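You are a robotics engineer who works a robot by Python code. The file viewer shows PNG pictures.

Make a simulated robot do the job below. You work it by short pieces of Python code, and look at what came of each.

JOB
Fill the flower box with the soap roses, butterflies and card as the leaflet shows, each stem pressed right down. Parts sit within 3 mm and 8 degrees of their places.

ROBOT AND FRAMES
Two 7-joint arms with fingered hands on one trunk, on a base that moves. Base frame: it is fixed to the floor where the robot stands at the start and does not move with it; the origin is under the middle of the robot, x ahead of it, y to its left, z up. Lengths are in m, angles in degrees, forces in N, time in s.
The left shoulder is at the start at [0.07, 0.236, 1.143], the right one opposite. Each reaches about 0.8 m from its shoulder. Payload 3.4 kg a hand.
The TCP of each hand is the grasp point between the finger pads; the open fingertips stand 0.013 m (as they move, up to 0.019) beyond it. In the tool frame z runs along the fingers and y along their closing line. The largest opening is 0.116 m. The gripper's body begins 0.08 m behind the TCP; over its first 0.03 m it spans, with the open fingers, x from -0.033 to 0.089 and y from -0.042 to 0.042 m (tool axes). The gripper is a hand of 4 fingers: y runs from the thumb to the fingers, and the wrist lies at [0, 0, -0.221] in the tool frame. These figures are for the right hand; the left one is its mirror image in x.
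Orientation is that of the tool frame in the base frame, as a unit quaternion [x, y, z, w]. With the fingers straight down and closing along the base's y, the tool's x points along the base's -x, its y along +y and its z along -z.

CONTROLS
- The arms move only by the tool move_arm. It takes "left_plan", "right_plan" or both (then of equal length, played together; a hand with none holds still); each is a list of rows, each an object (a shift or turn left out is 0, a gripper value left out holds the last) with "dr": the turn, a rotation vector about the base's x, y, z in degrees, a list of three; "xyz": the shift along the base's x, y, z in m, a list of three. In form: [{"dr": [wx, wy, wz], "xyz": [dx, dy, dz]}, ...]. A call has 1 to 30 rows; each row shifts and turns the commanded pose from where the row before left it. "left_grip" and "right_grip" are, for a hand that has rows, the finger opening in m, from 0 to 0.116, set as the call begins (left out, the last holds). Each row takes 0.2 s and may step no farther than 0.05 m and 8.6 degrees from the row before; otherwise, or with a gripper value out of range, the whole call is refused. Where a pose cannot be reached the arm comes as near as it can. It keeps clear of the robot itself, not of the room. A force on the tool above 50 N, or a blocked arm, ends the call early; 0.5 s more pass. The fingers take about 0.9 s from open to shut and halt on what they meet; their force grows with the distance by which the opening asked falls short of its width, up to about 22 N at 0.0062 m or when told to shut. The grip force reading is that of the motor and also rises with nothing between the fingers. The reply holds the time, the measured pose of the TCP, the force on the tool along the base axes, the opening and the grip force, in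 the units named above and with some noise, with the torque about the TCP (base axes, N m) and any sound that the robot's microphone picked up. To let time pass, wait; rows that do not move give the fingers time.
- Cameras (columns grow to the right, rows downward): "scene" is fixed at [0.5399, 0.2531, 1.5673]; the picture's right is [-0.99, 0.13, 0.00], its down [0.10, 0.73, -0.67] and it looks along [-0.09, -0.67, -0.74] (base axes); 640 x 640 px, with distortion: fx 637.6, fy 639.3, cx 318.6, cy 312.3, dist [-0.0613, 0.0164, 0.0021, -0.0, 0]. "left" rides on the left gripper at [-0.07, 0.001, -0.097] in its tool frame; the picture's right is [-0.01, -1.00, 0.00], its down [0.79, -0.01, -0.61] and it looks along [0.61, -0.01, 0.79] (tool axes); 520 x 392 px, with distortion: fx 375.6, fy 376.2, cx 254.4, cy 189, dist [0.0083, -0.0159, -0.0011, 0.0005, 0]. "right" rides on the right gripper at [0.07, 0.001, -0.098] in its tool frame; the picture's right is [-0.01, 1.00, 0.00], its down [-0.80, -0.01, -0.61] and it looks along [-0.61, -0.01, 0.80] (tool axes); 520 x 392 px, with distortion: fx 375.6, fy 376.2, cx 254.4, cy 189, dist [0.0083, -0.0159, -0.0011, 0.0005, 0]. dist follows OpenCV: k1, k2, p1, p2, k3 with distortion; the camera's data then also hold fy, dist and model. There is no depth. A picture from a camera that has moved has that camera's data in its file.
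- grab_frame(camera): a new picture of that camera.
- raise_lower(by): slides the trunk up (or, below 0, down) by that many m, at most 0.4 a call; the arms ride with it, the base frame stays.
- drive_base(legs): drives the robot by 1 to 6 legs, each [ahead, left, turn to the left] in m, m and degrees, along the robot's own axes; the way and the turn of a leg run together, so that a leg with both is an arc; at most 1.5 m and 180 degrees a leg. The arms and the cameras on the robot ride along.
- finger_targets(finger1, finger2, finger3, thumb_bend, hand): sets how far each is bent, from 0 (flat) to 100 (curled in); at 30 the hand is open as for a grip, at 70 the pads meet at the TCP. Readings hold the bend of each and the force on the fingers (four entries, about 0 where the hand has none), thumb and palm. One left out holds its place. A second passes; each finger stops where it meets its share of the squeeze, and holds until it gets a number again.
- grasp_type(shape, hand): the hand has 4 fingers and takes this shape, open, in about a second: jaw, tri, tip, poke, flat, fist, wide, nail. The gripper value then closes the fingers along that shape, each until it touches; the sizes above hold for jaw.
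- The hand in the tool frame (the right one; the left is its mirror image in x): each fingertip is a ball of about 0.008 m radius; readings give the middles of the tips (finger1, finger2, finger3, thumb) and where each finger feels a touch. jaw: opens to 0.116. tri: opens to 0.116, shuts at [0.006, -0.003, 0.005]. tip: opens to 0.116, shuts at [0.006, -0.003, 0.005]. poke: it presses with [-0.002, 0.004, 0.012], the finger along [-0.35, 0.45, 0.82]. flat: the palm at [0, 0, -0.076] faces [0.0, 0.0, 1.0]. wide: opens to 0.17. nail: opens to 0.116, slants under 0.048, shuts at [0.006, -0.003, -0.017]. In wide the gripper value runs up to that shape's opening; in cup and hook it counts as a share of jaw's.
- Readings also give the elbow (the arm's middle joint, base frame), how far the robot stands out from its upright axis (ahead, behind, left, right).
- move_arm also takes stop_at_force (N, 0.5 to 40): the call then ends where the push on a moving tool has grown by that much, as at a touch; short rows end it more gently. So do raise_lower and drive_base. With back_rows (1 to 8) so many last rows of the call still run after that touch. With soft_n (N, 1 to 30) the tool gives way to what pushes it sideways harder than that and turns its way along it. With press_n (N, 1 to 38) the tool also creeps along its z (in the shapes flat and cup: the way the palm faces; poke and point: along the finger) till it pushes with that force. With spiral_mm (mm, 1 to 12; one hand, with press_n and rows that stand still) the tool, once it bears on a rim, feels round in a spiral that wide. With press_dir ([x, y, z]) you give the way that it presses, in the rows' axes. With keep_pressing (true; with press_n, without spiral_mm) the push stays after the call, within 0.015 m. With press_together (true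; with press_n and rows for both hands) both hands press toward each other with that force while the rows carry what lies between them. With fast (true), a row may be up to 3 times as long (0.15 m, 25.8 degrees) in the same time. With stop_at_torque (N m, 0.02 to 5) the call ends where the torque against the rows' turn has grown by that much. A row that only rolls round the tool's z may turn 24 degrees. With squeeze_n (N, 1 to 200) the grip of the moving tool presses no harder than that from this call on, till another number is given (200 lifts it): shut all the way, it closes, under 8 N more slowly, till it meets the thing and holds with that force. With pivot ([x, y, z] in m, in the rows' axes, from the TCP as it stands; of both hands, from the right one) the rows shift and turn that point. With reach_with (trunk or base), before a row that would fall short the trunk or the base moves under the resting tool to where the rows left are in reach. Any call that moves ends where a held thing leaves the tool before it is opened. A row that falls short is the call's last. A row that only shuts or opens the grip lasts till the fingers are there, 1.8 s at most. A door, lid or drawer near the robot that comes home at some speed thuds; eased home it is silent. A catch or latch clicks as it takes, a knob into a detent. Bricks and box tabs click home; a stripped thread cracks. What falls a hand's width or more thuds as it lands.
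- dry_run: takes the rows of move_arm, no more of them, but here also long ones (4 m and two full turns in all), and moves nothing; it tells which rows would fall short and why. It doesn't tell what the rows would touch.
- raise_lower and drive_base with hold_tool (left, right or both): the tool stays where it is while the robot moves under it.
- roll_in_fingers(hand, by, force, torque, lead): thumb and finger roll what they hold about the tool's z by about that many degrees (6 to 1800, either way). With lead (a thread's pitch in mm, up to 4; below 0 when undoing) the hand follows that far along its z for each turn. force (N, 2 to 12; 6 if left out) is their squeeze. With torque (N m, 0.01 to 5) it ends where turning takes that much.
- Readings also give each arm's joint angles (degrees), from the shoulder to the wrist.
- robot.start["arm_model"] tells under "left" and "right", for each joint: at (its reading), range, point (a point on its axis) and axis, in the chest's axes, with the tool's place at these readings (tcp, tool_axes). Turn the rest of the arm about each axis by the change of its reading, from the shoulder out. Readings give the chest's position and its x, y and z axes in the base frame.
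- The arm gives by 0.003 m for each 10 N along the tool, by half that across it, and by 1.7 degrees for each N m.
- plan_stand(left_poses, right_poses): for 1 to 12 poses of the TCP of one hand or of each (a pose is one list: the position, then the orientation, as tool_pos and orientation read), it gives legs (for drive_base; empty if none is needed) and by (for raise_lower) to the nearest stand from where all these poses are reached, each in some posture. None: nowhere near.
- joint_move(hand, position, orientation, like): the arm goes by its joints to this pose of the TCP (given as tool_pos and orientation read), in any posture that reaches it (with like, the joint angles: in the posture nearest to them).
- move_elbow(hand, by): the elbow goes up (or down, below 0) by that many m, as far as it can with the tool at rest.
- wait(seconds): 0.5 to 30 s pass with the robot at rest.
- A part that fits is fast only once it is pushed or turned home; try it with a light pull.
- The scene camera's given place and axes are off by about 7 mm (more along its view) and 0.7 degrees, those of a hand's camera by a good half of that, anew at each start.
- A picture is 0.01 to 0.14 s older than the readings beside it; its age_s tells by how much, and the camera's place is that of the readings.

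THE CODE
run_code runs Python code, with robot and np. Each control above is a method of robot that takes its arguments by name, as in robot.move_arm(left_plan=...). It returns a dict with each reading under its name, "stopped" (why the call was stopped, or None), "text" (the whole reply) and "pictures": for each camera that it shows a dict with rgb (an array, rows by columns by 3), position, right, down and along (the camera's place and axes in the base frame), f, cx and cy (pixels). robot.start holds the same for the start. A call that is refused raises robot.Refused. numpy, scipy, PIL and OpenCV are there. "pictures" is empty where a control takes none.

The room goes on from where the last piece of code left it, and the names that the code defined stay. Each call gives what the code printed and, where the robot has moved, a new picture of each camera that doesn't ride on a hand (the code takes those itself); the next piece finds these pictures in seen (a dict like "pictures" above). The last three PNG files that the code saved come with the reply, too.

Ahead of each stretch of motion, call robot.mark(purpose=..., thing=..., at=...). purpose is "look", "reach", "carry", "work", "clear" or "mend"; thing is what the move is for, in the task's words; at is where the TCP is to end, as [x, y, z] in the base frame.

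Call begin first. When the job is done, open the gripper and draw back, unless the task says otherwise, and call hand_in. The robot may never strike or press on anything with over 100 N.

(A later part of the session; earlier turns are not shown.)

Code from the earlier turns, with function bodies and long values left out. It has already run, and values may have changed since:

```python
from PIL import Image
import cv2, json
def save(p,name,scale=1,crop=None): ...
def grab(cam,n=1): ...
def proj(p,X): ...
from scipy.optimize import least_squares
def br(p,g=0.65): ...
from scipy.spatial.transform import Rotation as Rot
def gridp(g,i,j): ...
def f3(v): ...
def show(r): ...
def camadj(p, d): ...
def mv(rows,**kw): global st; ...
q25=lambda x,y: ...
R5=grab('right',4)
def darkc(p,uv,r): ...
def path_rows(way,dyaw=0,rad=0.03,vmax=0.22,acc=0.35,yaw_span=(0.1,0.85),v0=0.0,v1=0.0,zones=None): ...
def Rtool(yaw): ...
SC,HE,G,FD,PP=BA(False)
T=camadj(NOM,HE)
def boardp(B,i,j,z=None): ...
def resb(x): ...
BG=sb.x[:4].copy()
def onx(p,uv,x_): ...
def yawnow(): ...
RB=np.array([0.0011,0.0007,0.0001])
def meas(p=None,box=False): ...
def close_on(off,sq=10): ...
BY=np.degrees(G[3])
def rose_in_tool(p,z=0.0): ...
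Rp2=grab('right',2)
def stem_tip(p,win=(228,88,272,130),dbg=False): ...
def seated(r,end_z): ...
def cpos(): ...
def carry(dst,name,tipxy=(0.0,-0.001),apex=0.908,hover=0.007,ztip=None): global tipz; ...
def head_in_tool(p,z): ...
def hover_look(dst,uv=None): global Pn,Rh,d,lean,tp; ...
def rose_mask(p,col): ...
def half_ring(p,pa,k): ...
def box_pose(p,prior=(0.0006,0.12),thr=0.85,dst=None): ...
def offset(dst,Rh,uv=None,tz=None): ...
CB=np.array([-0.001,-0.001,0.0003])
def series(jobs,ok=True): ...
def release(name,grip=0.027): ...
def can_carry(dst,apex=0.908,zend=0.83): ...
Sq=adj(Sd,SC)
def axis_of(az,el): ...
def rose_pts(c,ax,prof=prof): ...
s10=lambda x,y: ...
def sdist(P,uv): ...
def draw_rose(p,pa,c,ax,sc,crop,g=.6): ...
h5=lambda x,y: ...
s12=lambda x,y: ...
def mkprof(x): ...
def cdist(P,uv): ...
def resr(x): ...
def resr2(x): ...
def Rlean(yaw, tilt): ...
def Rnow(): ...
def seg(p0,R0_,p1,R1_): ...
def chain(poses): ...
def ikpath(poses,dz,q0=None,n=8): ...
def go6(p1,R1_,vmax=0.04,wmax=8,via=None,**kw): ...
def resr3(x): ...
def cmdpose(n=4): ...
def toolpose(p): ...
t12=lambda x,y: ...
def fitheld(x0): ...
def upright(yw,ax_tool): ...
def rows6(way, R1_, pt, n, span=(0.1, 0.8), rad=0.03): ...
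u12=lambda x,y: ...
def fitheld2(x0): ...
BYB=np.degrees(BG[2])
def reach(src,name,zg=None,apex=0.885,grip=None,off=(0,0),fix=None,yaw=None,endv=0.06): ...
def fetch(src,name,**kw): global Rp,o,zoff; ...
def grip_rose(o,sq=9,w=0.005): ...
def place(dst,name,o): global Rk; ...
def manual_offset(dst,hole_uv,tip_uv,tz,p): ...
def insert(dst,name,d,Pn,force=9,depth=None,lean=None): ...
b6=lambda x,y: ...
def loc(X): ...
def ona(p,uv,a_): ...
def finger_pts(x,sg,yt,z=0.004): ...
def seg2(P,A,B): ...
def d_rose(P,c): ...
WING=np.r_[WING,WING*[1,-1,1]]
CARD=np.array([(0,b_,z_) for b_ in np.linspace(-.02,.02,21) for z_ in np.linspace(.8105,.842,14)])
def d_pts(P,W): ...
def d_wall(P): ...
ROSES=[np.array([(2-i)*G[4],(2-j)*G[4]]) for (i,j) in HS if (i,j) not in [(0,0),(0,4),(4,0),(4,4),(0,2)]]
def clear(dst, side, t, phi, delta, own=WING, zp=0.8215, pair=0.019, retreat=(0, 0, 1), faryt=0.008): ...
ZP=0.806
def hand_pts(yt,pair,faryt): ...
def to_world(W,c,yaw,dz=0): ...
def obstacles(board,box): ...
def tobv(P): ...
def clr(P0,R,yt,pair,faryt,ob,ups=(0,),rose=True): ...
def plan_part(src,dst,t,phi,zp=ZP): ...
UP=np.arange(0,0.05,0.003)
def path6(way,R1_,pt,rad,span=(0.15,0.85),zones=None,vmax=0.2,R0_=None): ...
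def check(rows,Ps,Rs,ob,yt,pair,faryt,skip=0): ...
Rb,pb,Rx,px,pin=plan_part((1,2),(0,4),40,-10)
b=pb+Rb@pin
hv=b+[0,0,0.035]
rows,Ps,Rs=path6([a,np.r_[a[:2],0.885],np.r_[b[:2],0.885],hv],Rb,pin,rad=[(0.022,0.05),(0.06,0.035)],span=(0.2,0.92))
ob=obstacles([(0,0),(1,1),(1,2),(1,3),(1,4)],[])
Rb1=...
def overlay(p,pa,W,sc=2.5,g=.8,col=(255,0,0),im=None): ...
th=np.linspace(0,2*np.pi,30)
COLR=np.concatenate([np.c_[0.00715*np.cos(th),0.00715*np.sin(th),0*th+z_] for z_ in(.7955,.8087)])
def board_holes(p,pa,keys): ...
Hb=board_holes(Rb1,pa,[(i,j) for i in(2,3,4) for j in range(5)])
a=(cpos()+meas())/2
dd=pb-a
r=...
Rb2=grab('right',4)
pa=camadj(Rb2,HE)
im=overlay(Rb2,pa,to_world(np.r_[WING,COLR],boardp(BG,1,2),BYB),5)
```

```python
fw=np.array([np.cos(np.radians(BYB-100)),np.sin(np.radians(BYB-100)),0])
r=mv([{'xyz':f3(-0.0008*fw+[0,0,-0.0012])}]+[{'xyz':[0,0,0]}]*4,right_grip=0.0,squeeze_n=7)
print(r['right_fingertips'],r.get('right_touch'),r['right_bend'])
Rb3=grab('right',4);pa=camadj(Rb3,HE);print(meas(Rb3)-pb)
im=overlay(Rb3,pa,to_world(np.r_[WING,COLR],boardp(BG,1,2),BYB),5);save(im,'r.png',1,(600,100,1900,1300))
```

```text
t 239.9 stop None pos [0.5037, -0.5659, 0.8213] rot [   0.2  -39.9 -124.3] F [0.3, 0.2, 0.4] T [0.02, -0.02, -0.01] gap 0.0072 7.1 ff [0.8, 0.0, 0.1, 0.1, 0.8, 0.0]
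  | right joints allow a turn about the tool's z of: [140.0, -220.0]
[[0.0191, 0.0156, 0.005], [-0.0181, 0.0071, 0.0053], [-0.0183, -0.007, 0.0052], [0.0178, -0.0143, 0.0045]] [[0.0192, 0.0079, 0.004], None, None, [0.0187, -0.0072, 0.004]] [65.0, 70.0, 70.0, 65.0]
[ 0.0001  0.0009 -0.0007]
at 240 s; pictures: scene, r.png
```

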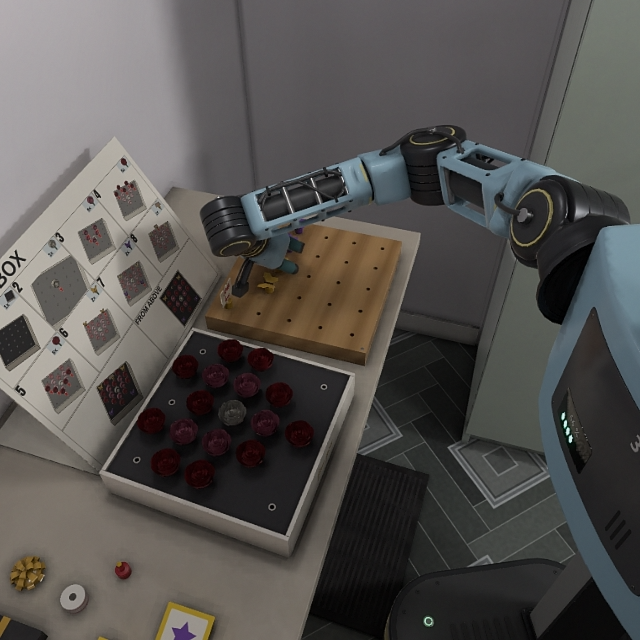

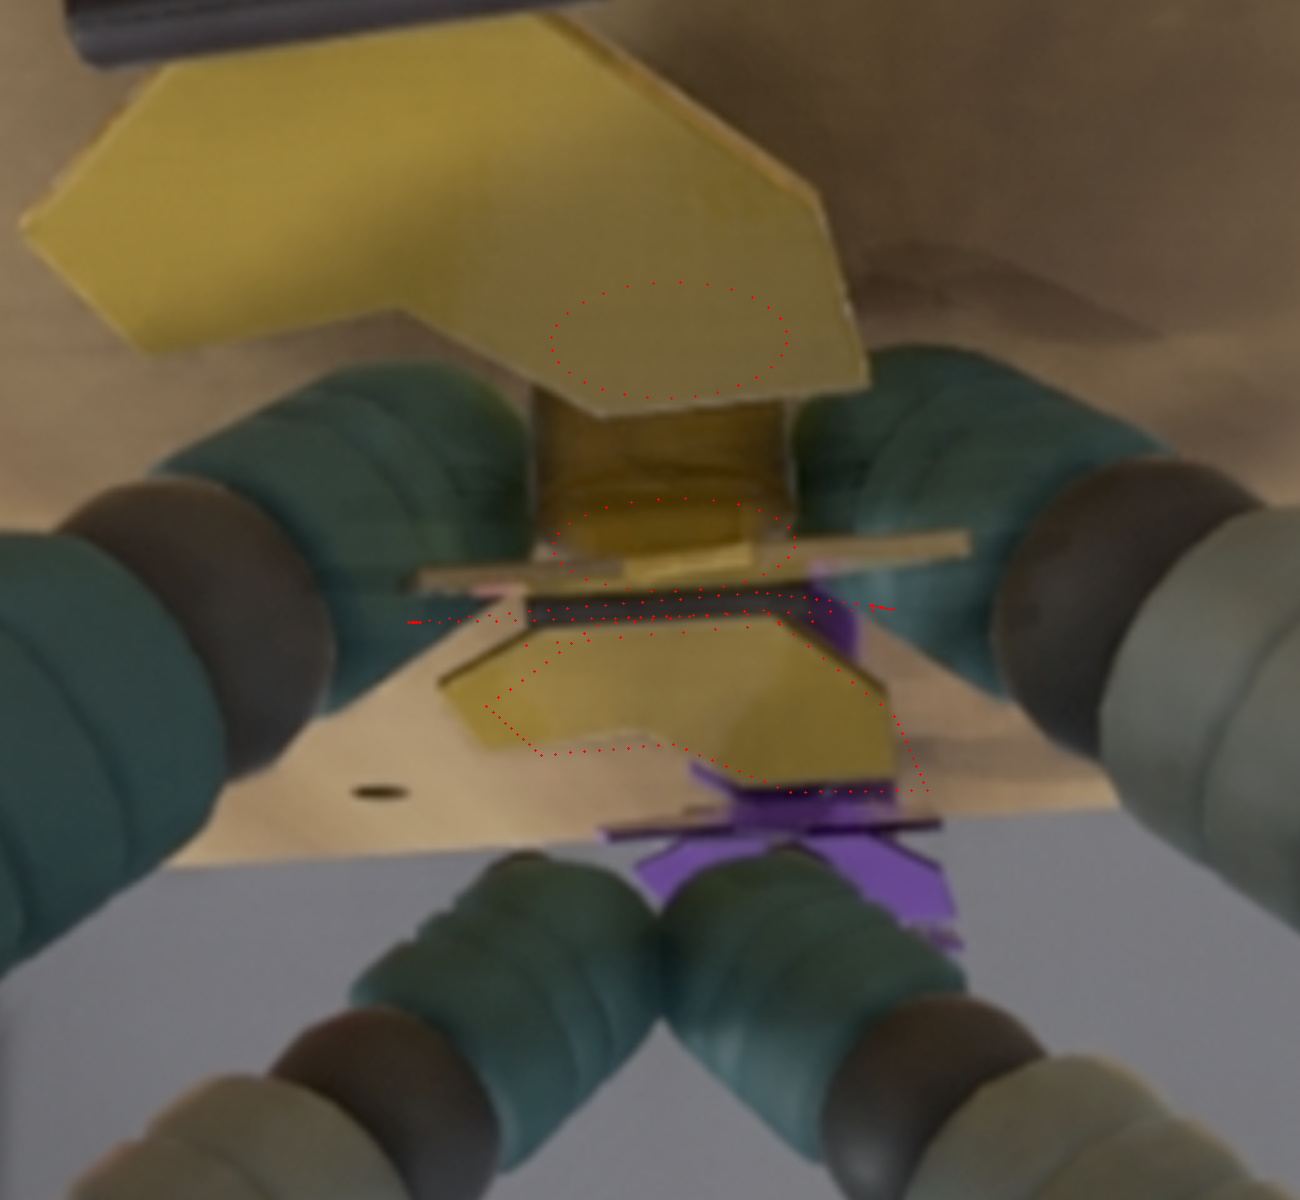

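```python
r=mv([{'xyz':[0,0,0]}]*2,right_grip=0.0,squeeze_n=11);print(r['right_fingertips'],r.get('right_touch'),r['right_bend'])
Rb4=grab('right',4);zg=meas(Rb4);Rg4=Rnow()
ff=r['right_finger forces']
if min(ff[0],ff[4])>1.2:
    robot.mark(purpose='carry',thing='yellow butterfly 1',at=f3(px+[0,0,0.036]))
    r=mv([{'xyz':[0,0,z]} for z in (0.004,0.008,0.012,0.014,0.012,0.005)]);print(r['right_fingertips'],r.get('right_touch'))
    Rb5=grab('right',6);save(br(Rb5,.7),'r2.png',5,(150,0,370,220))
save(br(Rb4,.7),'r.png',5,(150,0,370,220))
```

```text
t 241.0 stop None pos [0.5037, -0.566, 0.8213] rot [   0.2  -39.9 -124.3] F [0.2, -0.4, -0.2] T [0.0, 0.0, 0.0] gap 0.008 10.0 ff [7.5, 0.0, 0.0, 0.0, 7.5, 0.0]
  | right joints allow a turn about the tool's z of: [140.0, -220.0]
[[0.0191, 0.012, 0.0039], [-0.018, 0.0057, 0.0032], [-0.0195, -0.0056, 0.0038], [0.0177, -0.0118, 0.0036]] [[0.0187, 0.0083, 0.0033], None, None, [0.0189, -0.0072, 0.0028]] [67.0, 71.0, 71.0, 66.0]
t 242.7 stop None pos [0.5038, -0.5642, 0.8741] rot [   0.2  -39.9 -124.3] F [0.3, 0.3, -0.2] T [0.02, 0.01, 0.01] gap 0.0076 10.8 ff [9.4, 0.0, 0.1, 0.1, 9.5, 0.1]
  | right joints allow a turn about the tool's z of: [130.0, -210.0]
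[[0.0191, 0.012, 0.0039], [-0.018, 0.0057, 0.0032], [-0.0195, -0.0056, 0.0038], [0.0177, -0.0118, 0.0036]] [[0.0186, 0.0076, 0.0028], None, None, [0.0194, -0.0065, 0.002]]
at 243 s; pictures: scene, r2.png, r.png
```

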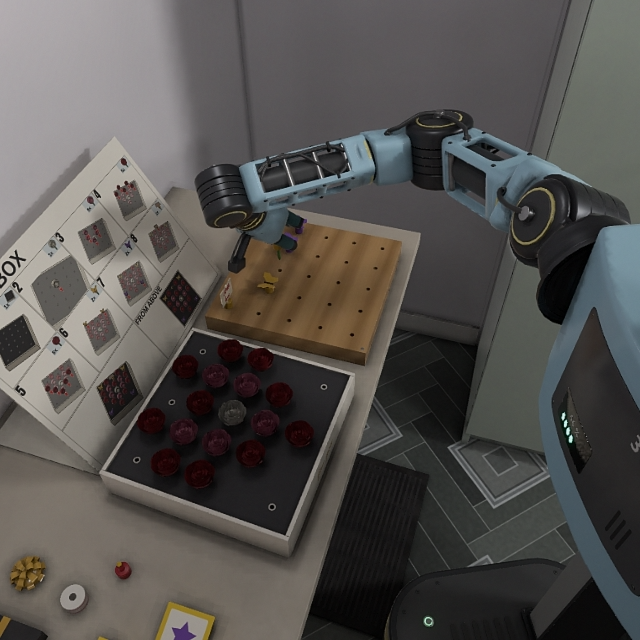

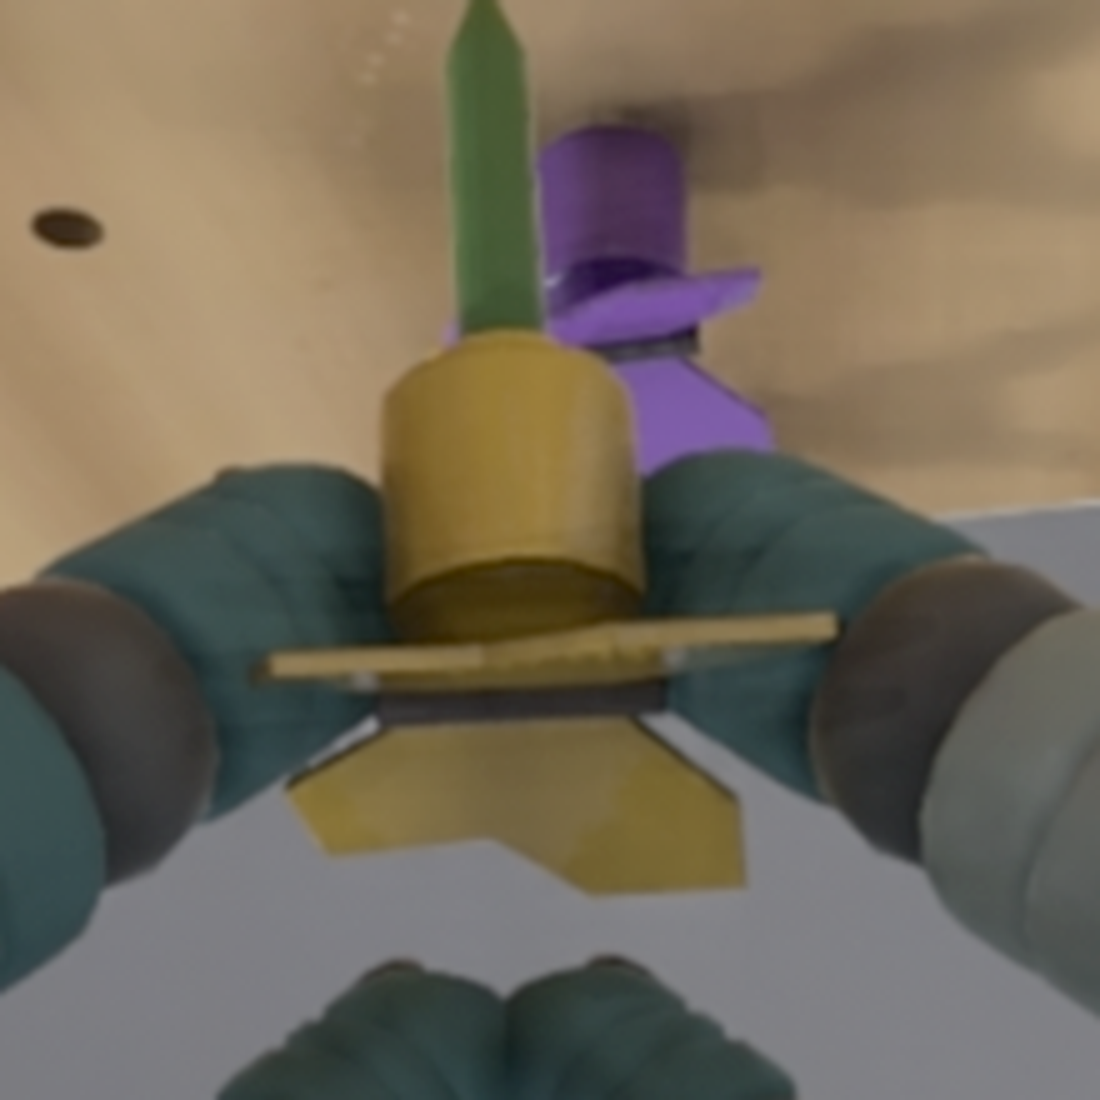

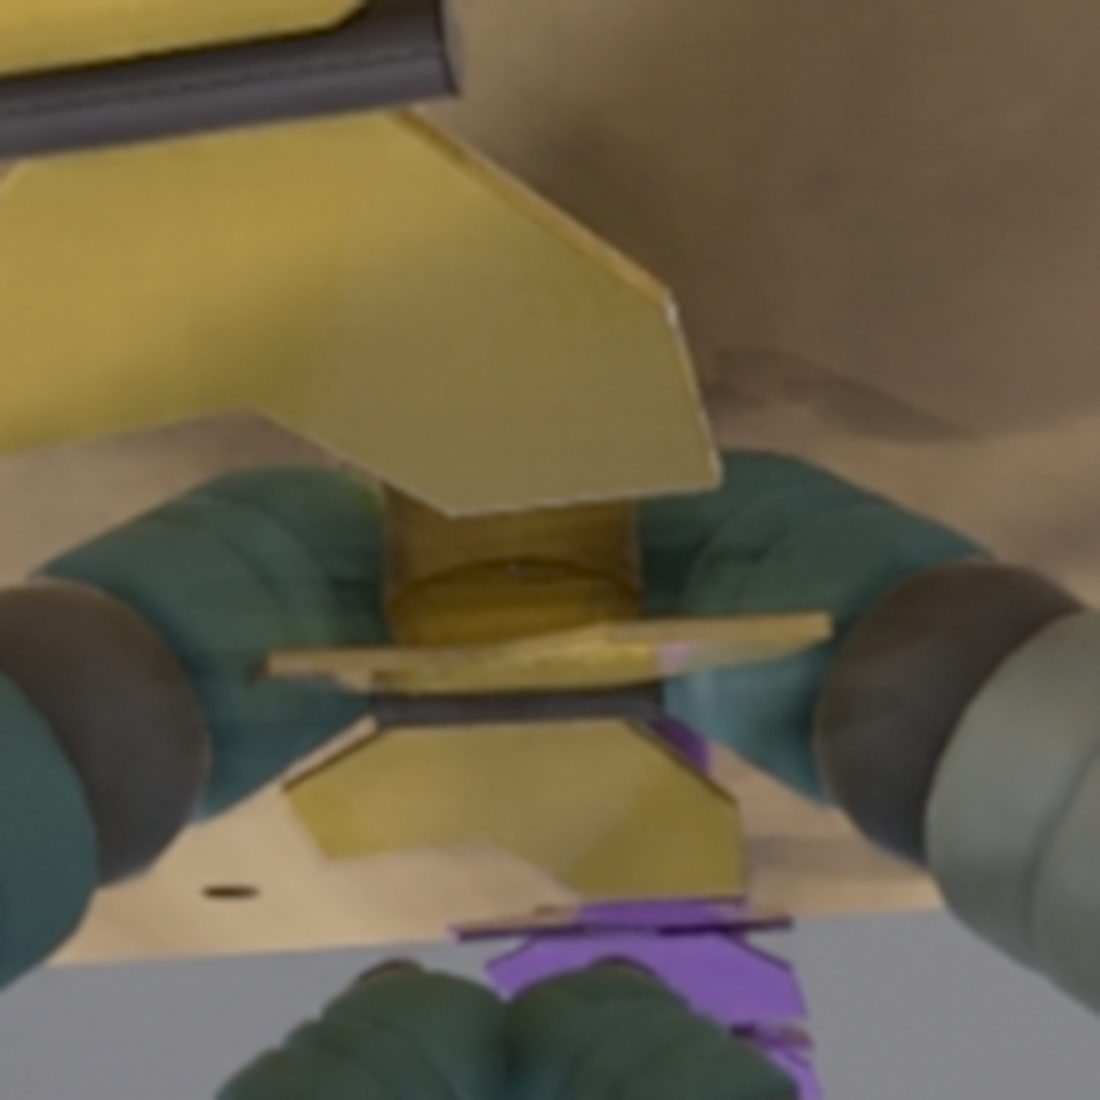

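```python
c5=lambda ox,oy:(lambda x,y:np.array([ox+x/5-.5,oy+y/5-.5]))
NM=['hind','hind2','notch','fore','tip','lead']
def mk(f,R=None,L=None,body=None,col=None):
    o={}
    for sd,v in(('R',R),('L',L)):
        if v: o.update({(sd,n):f(*p) for n,p in zip(NM,v) if p is not None})
    if body: o.update({('B',n):f(*p) for n,p in zip(('rear','front'),body) if p is not None})
    return o
views=[(Rp2,1,mk(b6,[(400,302),(314,350),(334,447),(254,530),(271,622),(378,578)],[(627,290),(715,340),(700,437),(780,518),(772,610),(665,572)],[(514,335),(517,500)])),
(Rb2,2,mk(c5(120,20),[(452,662),(503,720),(675,705),(765,758),(925,745),(897,658)],[(372,570),None,None,None,(885,522),None],[(512,597),(795,570)])),
(Rb1,2,mk(c5(140,0),[(363,245),(415,320),(555,290),(655,352),(806,332),(783,235)],None,[(423,138),(680,100)])),
(Rb2,1,mk(c5(120,20),[(0,178),(125,310),(380,260),(580,372),(850,340),(808,160)])),
(R5,1,mk(q25,[(283,154),(253,172),(269,222),(246,260),(259,308),(313,290)],[(367,152),(400,168),(403,217),None,None,None],[(336,186),(350,268)]))]
def wmodel(w):
    M={}
    for i,n in enumerate(NM):
        a_,u=w[2*i:2*i+2]
        for sd,sg in(('R',-1),('L',1)): M[(sd,n)]=np.array([a_,sg*u*np.cos(w[12]),w[13]+u*np.sin(w[12])])
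    M[('B','rear')]=np.array([-w[14],0,w[15]]);M[('B','front')]=np.array([w[14],0,w[15]]);return M
def resw(x):
    M=wmodel(x[:16]);o=[]
    for k,(p,j,ob_) in enumerate(views):
        sh=x[18+3*k:21+3*k];pa=camadj(p,HE);o.append(sh/.001)
        W=to_world(np.array([M[n] for n in ob_]),boardp(BG,1,j),BYB+x[15+j])+sh;o.append(((proj(pa,W)-np.array(list(ob_.values())))/.5).ravel())
    return np.concatenate(o+[x[16:18]/2])
w0=np.r_[-.0137,.009,-.0114,.014,-.0024,.013,.0045,.019,.0135,.019,.012,.011,0.42,.812,.0085,.814,0,0,np.zeros(15)]
sw=least_squares(resw,w0,x_scale=np.r_[[.001]*12,.05,.001,.001,.001,1,1,[.001]*15],loss='soft_l1');WM=wmodel(sw.x[:16]);print(sw.cost,len(sw.fun),sw.x[12:18],sw.x[18:].reshape(-1,3));print({k:v for k,v in WM.items() if k[0]!='R'})
ZC0,ZC1,ZT=0.7955,0.8087,0.7675
def fit_part(pa,ob_,x0,R0_,extra=None,M=None,tiltsd=6):
    # pose of a part (origin on its axis at board height ZP) in the frame of camera pa
    M=M or WM
    def pose(x): return x[:3],R0_@Rot.from_euler('zyx',x[3:6],degrees=True).as_matrix()
    def f(x):
        c,R=pose(x);o=[((proj(pa,(np.array([M[n] for n in ob_])-[0,0,ZP])@R.T+c)-np.array(list(ob_.values())))/.5).ravel(),(x[:3]-x0)/.003,x[4:6]/tiltsd]
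        if extra: o.append(extra(c,R))
        return np.concatenate(o)
    s_=least_squares(f,np.r_[x0,0,0,0],x_scale=[.001]*3+[1]*3,loss='soft_l1');sd=np.sqrt(np.diag(np.linalg.inv(s_.jac.T@s_.jac)))
    print('cost',round(s_.cost,1),'pos',s_.x[:3],'yaw,pitch,roll',s_.x[3:].round(1),'sd',sd[:3],sd[3:].round(1));return pose(s_.x)
def axis_line(pa,c,R,pts_):
    A,B_=proj(pa,[c+R@[0,0,-0.035],c+R@[0,0,0.0]]);n=np.array([A[1]-B_[1],B_[0]-A[0]]);n/=np.linalg.norm(n);return (np.array(pts_)-A)@n
f=c5(150,0);ob5=mk(f,[(287,790),(328,857),(495,838),(590,896),(747,885),(738,800)],[None,None,None,None,(837,627),None],[(378,707),(666,695)])
R0b=Rb.T@Rot.from_euler('z',BYB,degrees=True).as_matrix()
ex=lambda c,R:np.r_[axis_line(T,c,R,[f(486,60),f(500,320),f(510,430)])/.25,(proj(T,c+R@[0,0,ZT-ZP])-f(483,-14))/[.5,4],(proj(T,c+R@[0,0.00715,ZC0-ZP])[1]-f(503,333)[1])/2]
cB,RB_=fit_part(T,ob5,pin,R0b,ex)
print('tip in tool',cB+RB_@[0,0,ZT-ZP])
im=overlay(Rb5,T,(np.r_[list(WM.values()),COLR,[[0,0,ZT]]]-[0,0,ZP])@RB_.T+cB,5,.7);save(im,'r.png',1,(750,0,1850,1100))
```

```text
61.149919891375134 115 [0.3746 0.812  0.0082 0.8135 0.0169 0.1149] [[ 0.0012 -0.0004 -0.0008]
 [-0.0007  0.002   0.0006]
 [ 0.0011  0.0026 -0.0004]
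 [-0.0005  0.0025  0.0006]
 [-0.0004 -0.0004 -0.    ]]
{('L', 'hind'): array([-0.0142,  0.0074,  0.8149]), ('L', 'hind2'): array([-0.0122,  0.013 ,  0.8171]), ('L', 'notch'): array([-0.0021,  0.0123,  0.8168]), ('L', 'fore'): array([0.0039, 0.0179, 0.819 ]), ('L', 'tip'): array([0.0142, 0.0178, 0.819 ]), ('L', 'lead'): array([0.0134, 0.0104, 0.8161]), ('B', 'rear'): array([-0.0082,  0.    ,  0.8135]), ('B', 'front'): array([0.0082, 0.    , 0.8135])}
cost 10.4 pos [0.0202 0.0009 0.0021] yaw,pitch,roll [-10.6   2.8  -4.3] sd [0.0003 0.0001 0.0005] [0.3 0.1 0.3]
tip in tool [ 0.0424 -0.0005  0.0335]
at 243 s; pictures: r.png
```

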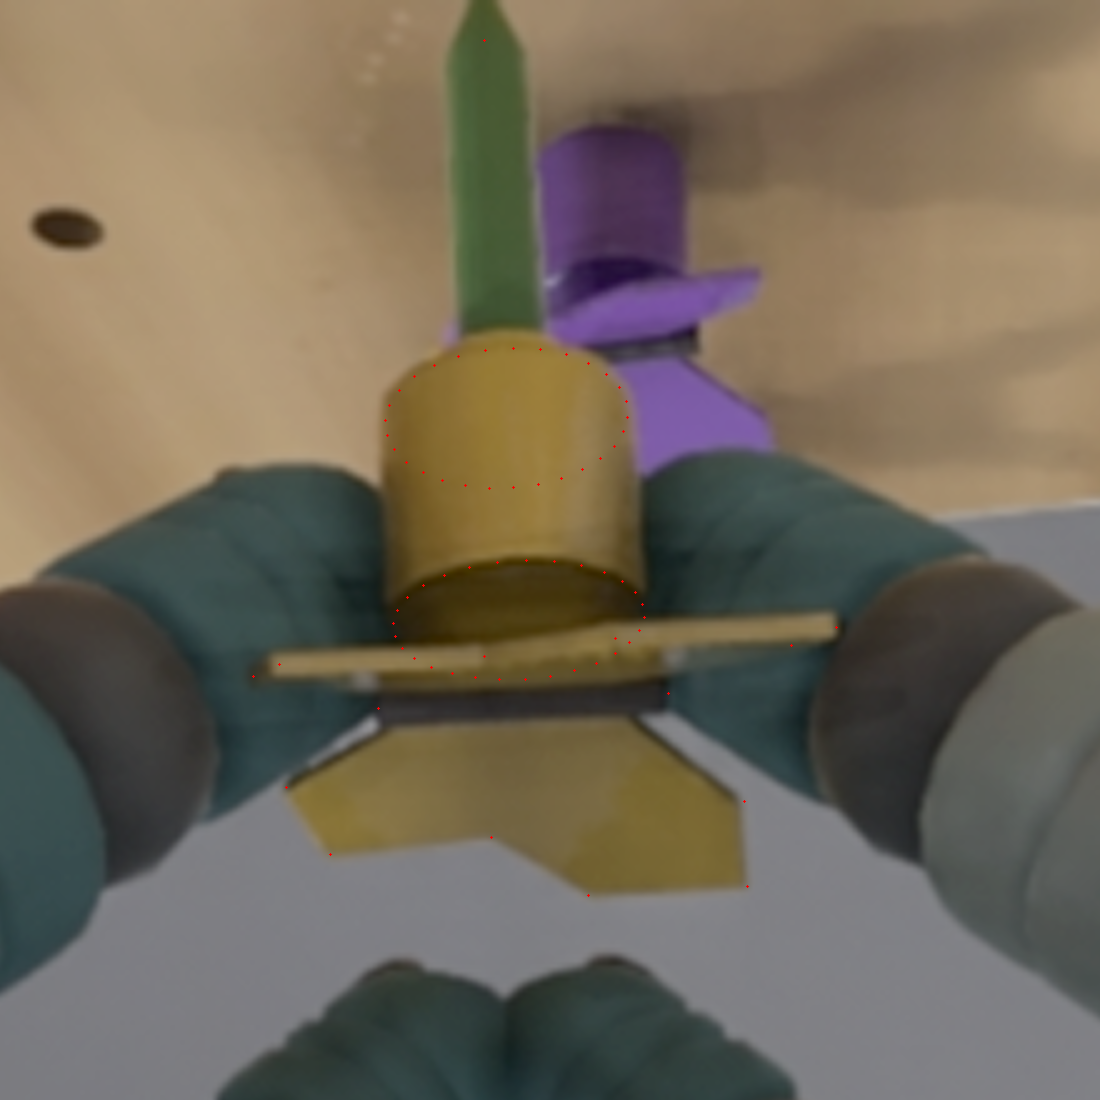

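```python
Sb5=grab('scene',10);save(br(Sb5,.6),'s.png',16,(255,220,315,290))
P5,R5_=toolpose(Rb5);print(proj(Sq,P5+R5_@(cB+RB_@[0,0,ZT-ZP])),(proj(Sq,P5+R5_@(cB+RB_@[0,0,ZT-ZP]))+.5-[255,220])*16,(proj(Sq,P5+R5_@(cB+RB_@[0,0,ZC0-ZP]))+.5-[255,220])*16)
print('holes',[(k,(darkc(Sb5,proj(Sq,boardp(BG,*k)),3.5)-proj(Sq,boardp(BG,*k))).round(2)) for k in[(1,0),(2,0),(2,1),(2,2),(3,2),(4,0),(4,4),(3,4),(1,2)]])
```

```text
[279.0573 258.4361] [392.9162 622.978 ] [360.8316 439.1605]
holes [((1, 0), array([ 0.21, -0.06])), ((2, 0), array([-0.22, -0.5 ])), ((2, 1), array([-0.04, -0.25])), ((2, 2), array([ 0.04, -0.1 ])), ((3, 2), array([ 0.46, -0.01])), ((4, 0), array([ 0.33, -0.13])), ((4, 4), array([ 0.35, -0.39])), ((3, 4), array([ 0.54, -0.21])), ((1, 2), array([-0.17, -0.31]))]
at 243 s; pictures: s.png
```

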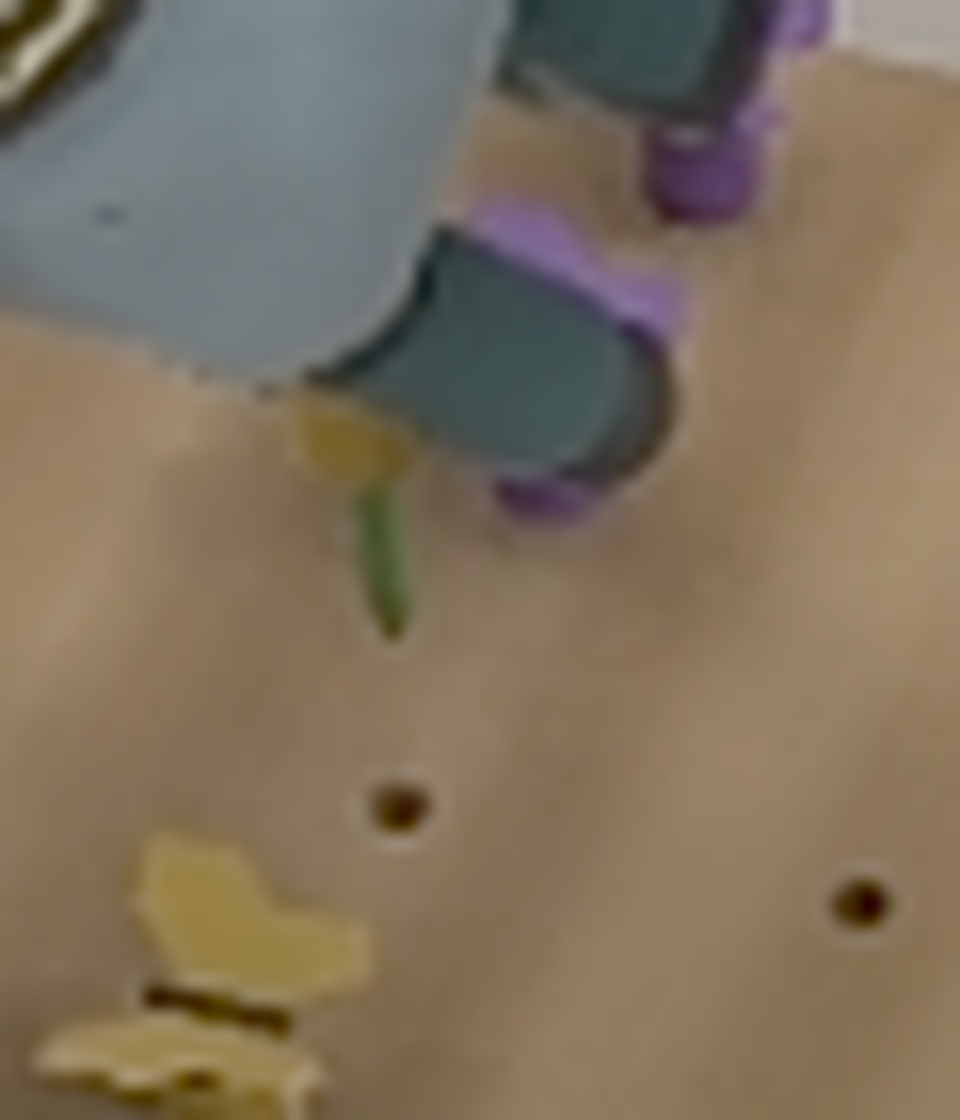

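```python
def f2(x):
    c=x[:3];R=R0b@Rot.from_euler('zyx',x[3:6],degrees=True).as_matrix();zt,z0,z1,rc=x[6:10];Pw=P5+x[10:13]
    e=R@Rot.from_euler('z',-x[3]-10,degrees=True).as_matrix()@[0,1,0];side=np.cross(e,R[:,2])
    o=[((proj(T,(np.array([WM[n] for n in ob5])-[0,0,ZP])@R.T+c)-np.array(list(ob5.values())))/.5).ravel(),(c-pin)/.003,x[10:13]/.0008,
       axis_line(T,c,R,[f(486,60),f(500,320),f(510,430)])/.25,(proj(T,c+R@[0,0,zt-ZP])-f(483,-16))/[.5,1.5],
       [(proj(T,c+R@[0,0,z0-ZP]+rc*e)[1]-f(503,333)[1])/1,(proj(T,c+R@[0,0,z1-ZP]+rc*e)[1]-f(520,560)[1])/1,(z1-ZC1)/.0007,
        (abs(proj(T,c+R@[0,0,z0+.003-ZP]+rc*side)[0]-proj(T,c+R@[0,0,z0+.003-ZP]-rc*side)[0])-254/5)/.5],
       (proj(Sq,Pw+R5_@(c+R@[0,0,zt-ZP]))-(np.array([393,645])/16+[254.5,219.5]))/[.2,.4],(proj(Sq,Pw+R5_@(c+R@[0,0,z0-ZP]+rc*e))-(np.array([358,488])/16+[254.5,219.5]))/[.6,.4]]
    return np.concatenate(o)
s2_=least_squares(f2,np.r_[cB,-10.6,2.8,-4,.766,.795,ZC1,.0072,0,0,0],x_scale=[.001]*3+[1]*3+[.001]*7,loss='soft_l1');x=s2_.x;print(s2_.cost,x,np.sqrt(np.diag(np.linalg.inv(s2_.jac.T@s2_.jac))))
cB=x[:3];RB_=R0b@Rot.from_euler('zyx',x[3:6],degrees=True).as_matrix();ZT,ZC0,ZC1=x[6:9];tipB=cB+RB_@[0,0,ZT-ZP];print(tipB,'stem',ZC0-ZT)
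# pose that stands it upright and square to the box
Rx=Rot.from_euler('z',BY,degrees=True).as_matrix()@RB_.T;print(Rot.from_matrix(Rx@Rtool(0).T).as_euler('xyz',degrees=True))
h=gridp(G,0,4)
for dep in (0.014,0.018,0.022,0.029):
    P=h-[0,0,dep]-Rx@tipB;ox={'own':to_world(WING,h,BY,G[2]-dep-ZT)}
    print(dep,'pinch z',(P+Rx@pin)[2].round(4),clr(P,Rx,.012,.019,.006,{}),clr(P,Rx,.019,.019,.019,ox,UP),clr(P,Rx,.022,.019,.022,ox,UP))
```

```text
10.386690337396805 [  0.0202   0.0009   0.0022 -10.6061   2.725   -4.3848   0.7632   0.7947
   0.8088   0.0075   0.0003  -0.0003   0.0003] [0.0003 0.0001 0.0005 0.3048 0.125  0.3011 0.0007 0.0003 0.0003 0.0001
 0.0005 0.0007 0.0007]
[ 0.0448 -0.0006  0.0371] stem 0.03150889035784721
[   2.3533  -35.1869 -117.7303]
0.014 pinch z 0.8401 {'rose': 7.3} {'own': 0.5, 'rose': 2.7} {'own': 2.9, 'rose': 0.6}
0.018 pinch z 0.8361 {'rose': 4.4} {'own': 0.5, 'rose': 0.2} {'own': 2.9, 'rose': -1.8}
0.022 pinch z 0.8321 {'rose': 1.5} {'own': 0.5, 'rose': -2.2, 'wall': 11.9} {'own': 2.9, 'rose': -4.2, 'wall': 10.4}
0.029 pinch z 0.8251 {'rose': -3.1, 'wall': 11.8} {'own': 0.5, 'rose': -6.6, 'wall': 6.8} {'own': 2.9, 'rose': -8.3, 'wall': 4.7}
at 243 s; pictures: none, as the robot has not moved
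```

```python
def carry_part(dst,name,tipB,RB_,pin,board,box,apex=0.852,hover=0.006,yt=.012):
    global Rx
    Rx=Rot.from_euler('z',BY,degrees=True).as_matrix()@RB_.T;h=gridp(G,*dst)
    a=cpos()+Rnow()@tipB;e=h+[0,0,hover]+CB
    way=[a,np.r_[a[:2],apex],np.r_[e[:2],apex],e]
    rows,Ps,Rs=path6(way,Rx,tipB,rad=[(0.025,0.04),(0.05,0.022)],span=(0.2,0.8),zones=[(-0.012,0,0.05)])
    if not check(rows+[{'xyz':[0,0,-0.025]}],Ps,Rs,obstacles(board,box),yt,pin[0],.006): return None
    robot.mark(purpose='carry',thing=name,at=f3(Ps[-1]));return mv(rows)
r=carry_part((0,4),'yellow butterfly 1',tipB,RB_,pin,[(0,0),(1,1),(1,3),(1,4)],[])
print(r['right_joint angles'])
Rb6=grab('right',4);Sb6=grab('scene',10);P6,R6_=toolpose(Rb6);tw=P6+R6_@tipB;print('tip-hole',tw-gridp(G,0,4),Rot.from_matrix(R6_@RB_).as_euler('zyx',degrees=True))
im=overlay(Rb6,T,(np.r_[list(WM.values()),[[0,0,ZT]]]-[0,0,ZP])@RB_.T+cB,2.5,.7);save(im,'r.png')
im=overlay(Sb6,Sq,np.array([tw,gridp(G,0,4)]),12,.55);save(im,'s.png',1,(165*12,305*12,245*12,385*12))
```

```text
12 rows {} every row is in reach
t 245.5 stop None pos [0.6356, -0.3867, 0.8751] rot [   2.2  -35.3 -117.8] F [-0.4, 0.5, 0.0] T [0.02, -0.02, -0.02] gap 0.0067 4.9 ff [3.9, 0.0, 0.0, 0.0, 3.9, 0.0]
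  | right joints allow a turn about the tool's z of: [110.0, -230.0]
[84.0, 49.0, -95.6, 81.1, 67.8, -108.7, 58.0]
tip-hole [0.0003 0.0015 0.0064] [-27.1501   0.1945   0.0315]
at 246 s; pictures: scene, r.png, s.png
```

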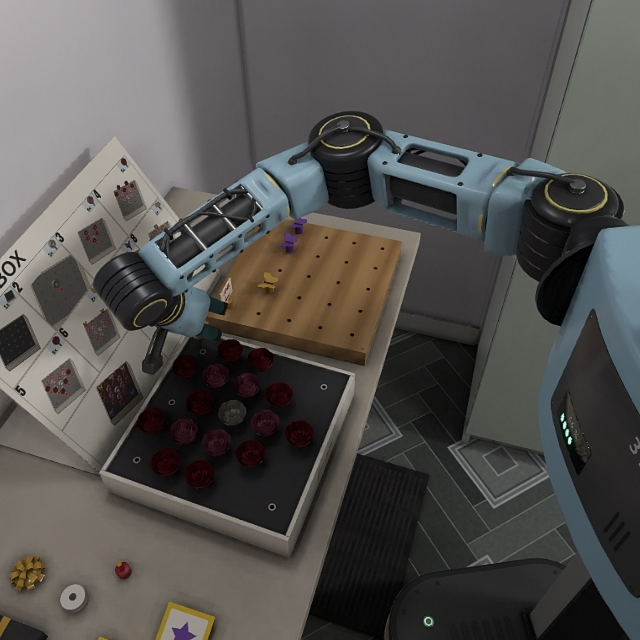

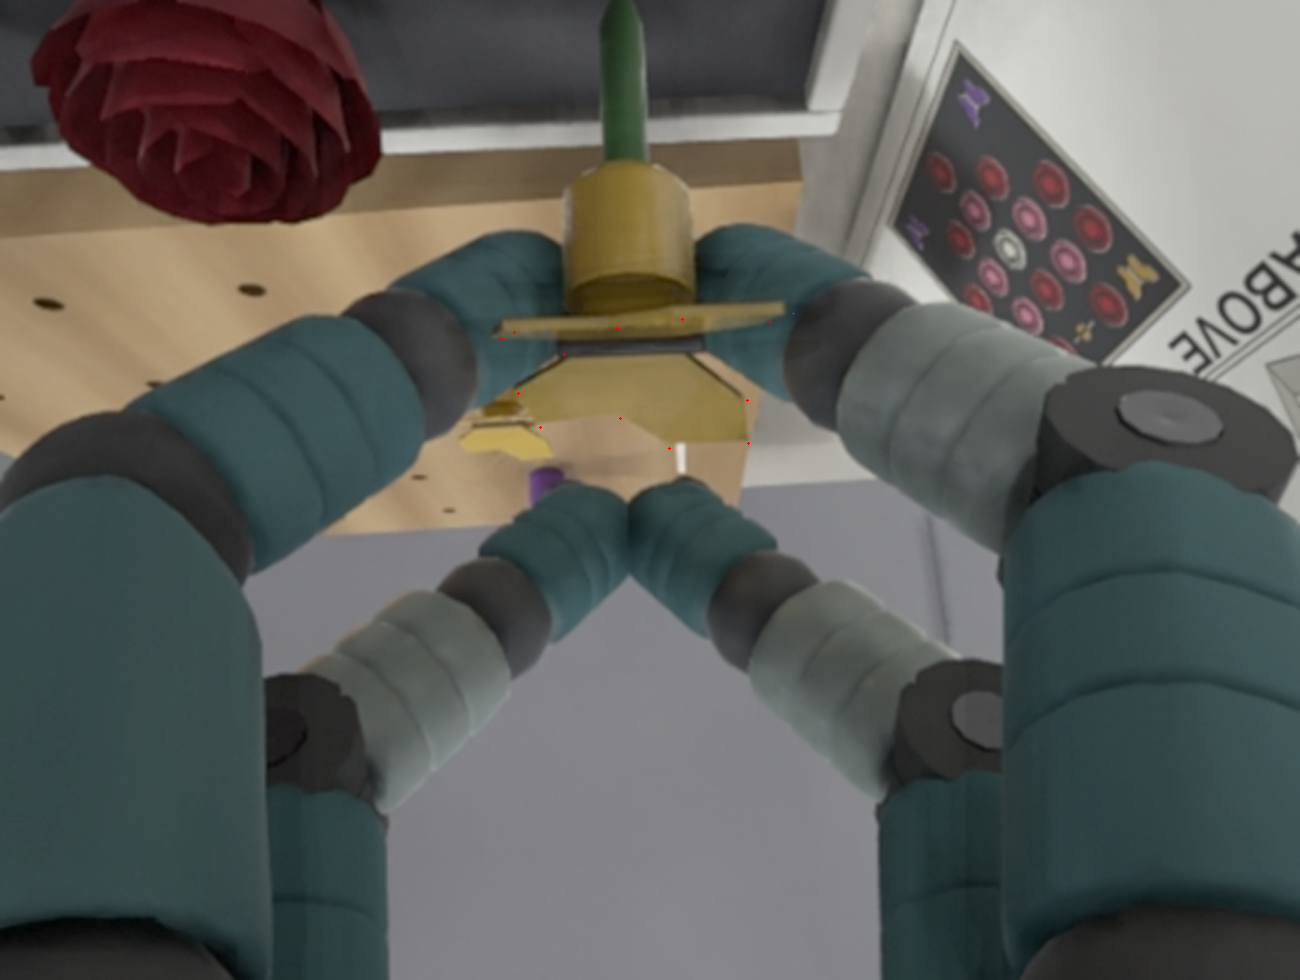

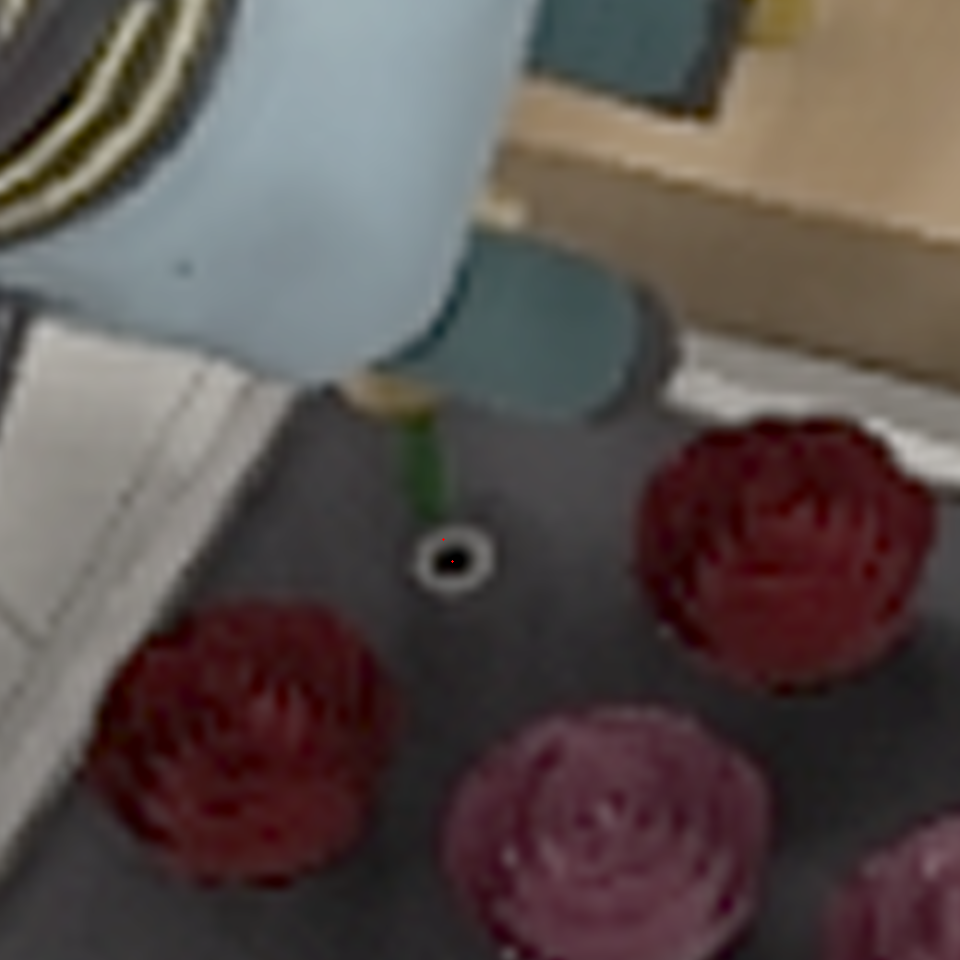

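```python
S=grab('scene',6); Rb7=grab('right',4)
h=gridp(G,0,4)
P,Rt=toolpose(Rb7); print(P, Rot.from_matrix(Rt).as_euler('xyz',degrees=True), cpos(), RB, CB)
tip=P+Rt@tipB; print('tip-hole',tip-h)
sc=12; ox,oy=165,305
im=cv2.resize(br(S,0.8)[oy:oy+70,ox:ox+70],None,fx=sc,fy=sc,interpolation=cv2.INTER_CUBIC)
im0=im.copy()
for z in (0,0.003,0.006,0.009,0.012,0.015,0.02):
    uv=(proj(Sq,[h+[0,0,z]])[0]+.5-[ox,oy])*sc; cv2.circle(im,(int(uv[0]),int(uv[1])),3,(255,0,0),-1); print(z,uv)
Image.fromarray(np.hstack([im0,im])).save('a.png')
save(br(Rb7,0.8),'b.png',2)
save(S,'c.png',1.5)
```

```text
[ 0.6342 -0.3861  0.8751] [177.8752  35.2498  62.2551] [ 0.6329 -0.3886  0.8755] [0.0011 0.0007 0.0001] [-0.001  -0.001   0.0003]
tip-hole [0.0003 0.0015 0.0064]
0 [452.6232 561.8582]
0.003 [449.2422 547.0132]
0.006 [445.8463 532.1   ]
0.009 [442.4355 517.118 ]
0.012 [439.0096 502.0669]
0.015 [435.5686 486.9462]
0.02 [429.7998 461.5891]
at 246 s; pictures: scene, a.png, b.png, c.png
```

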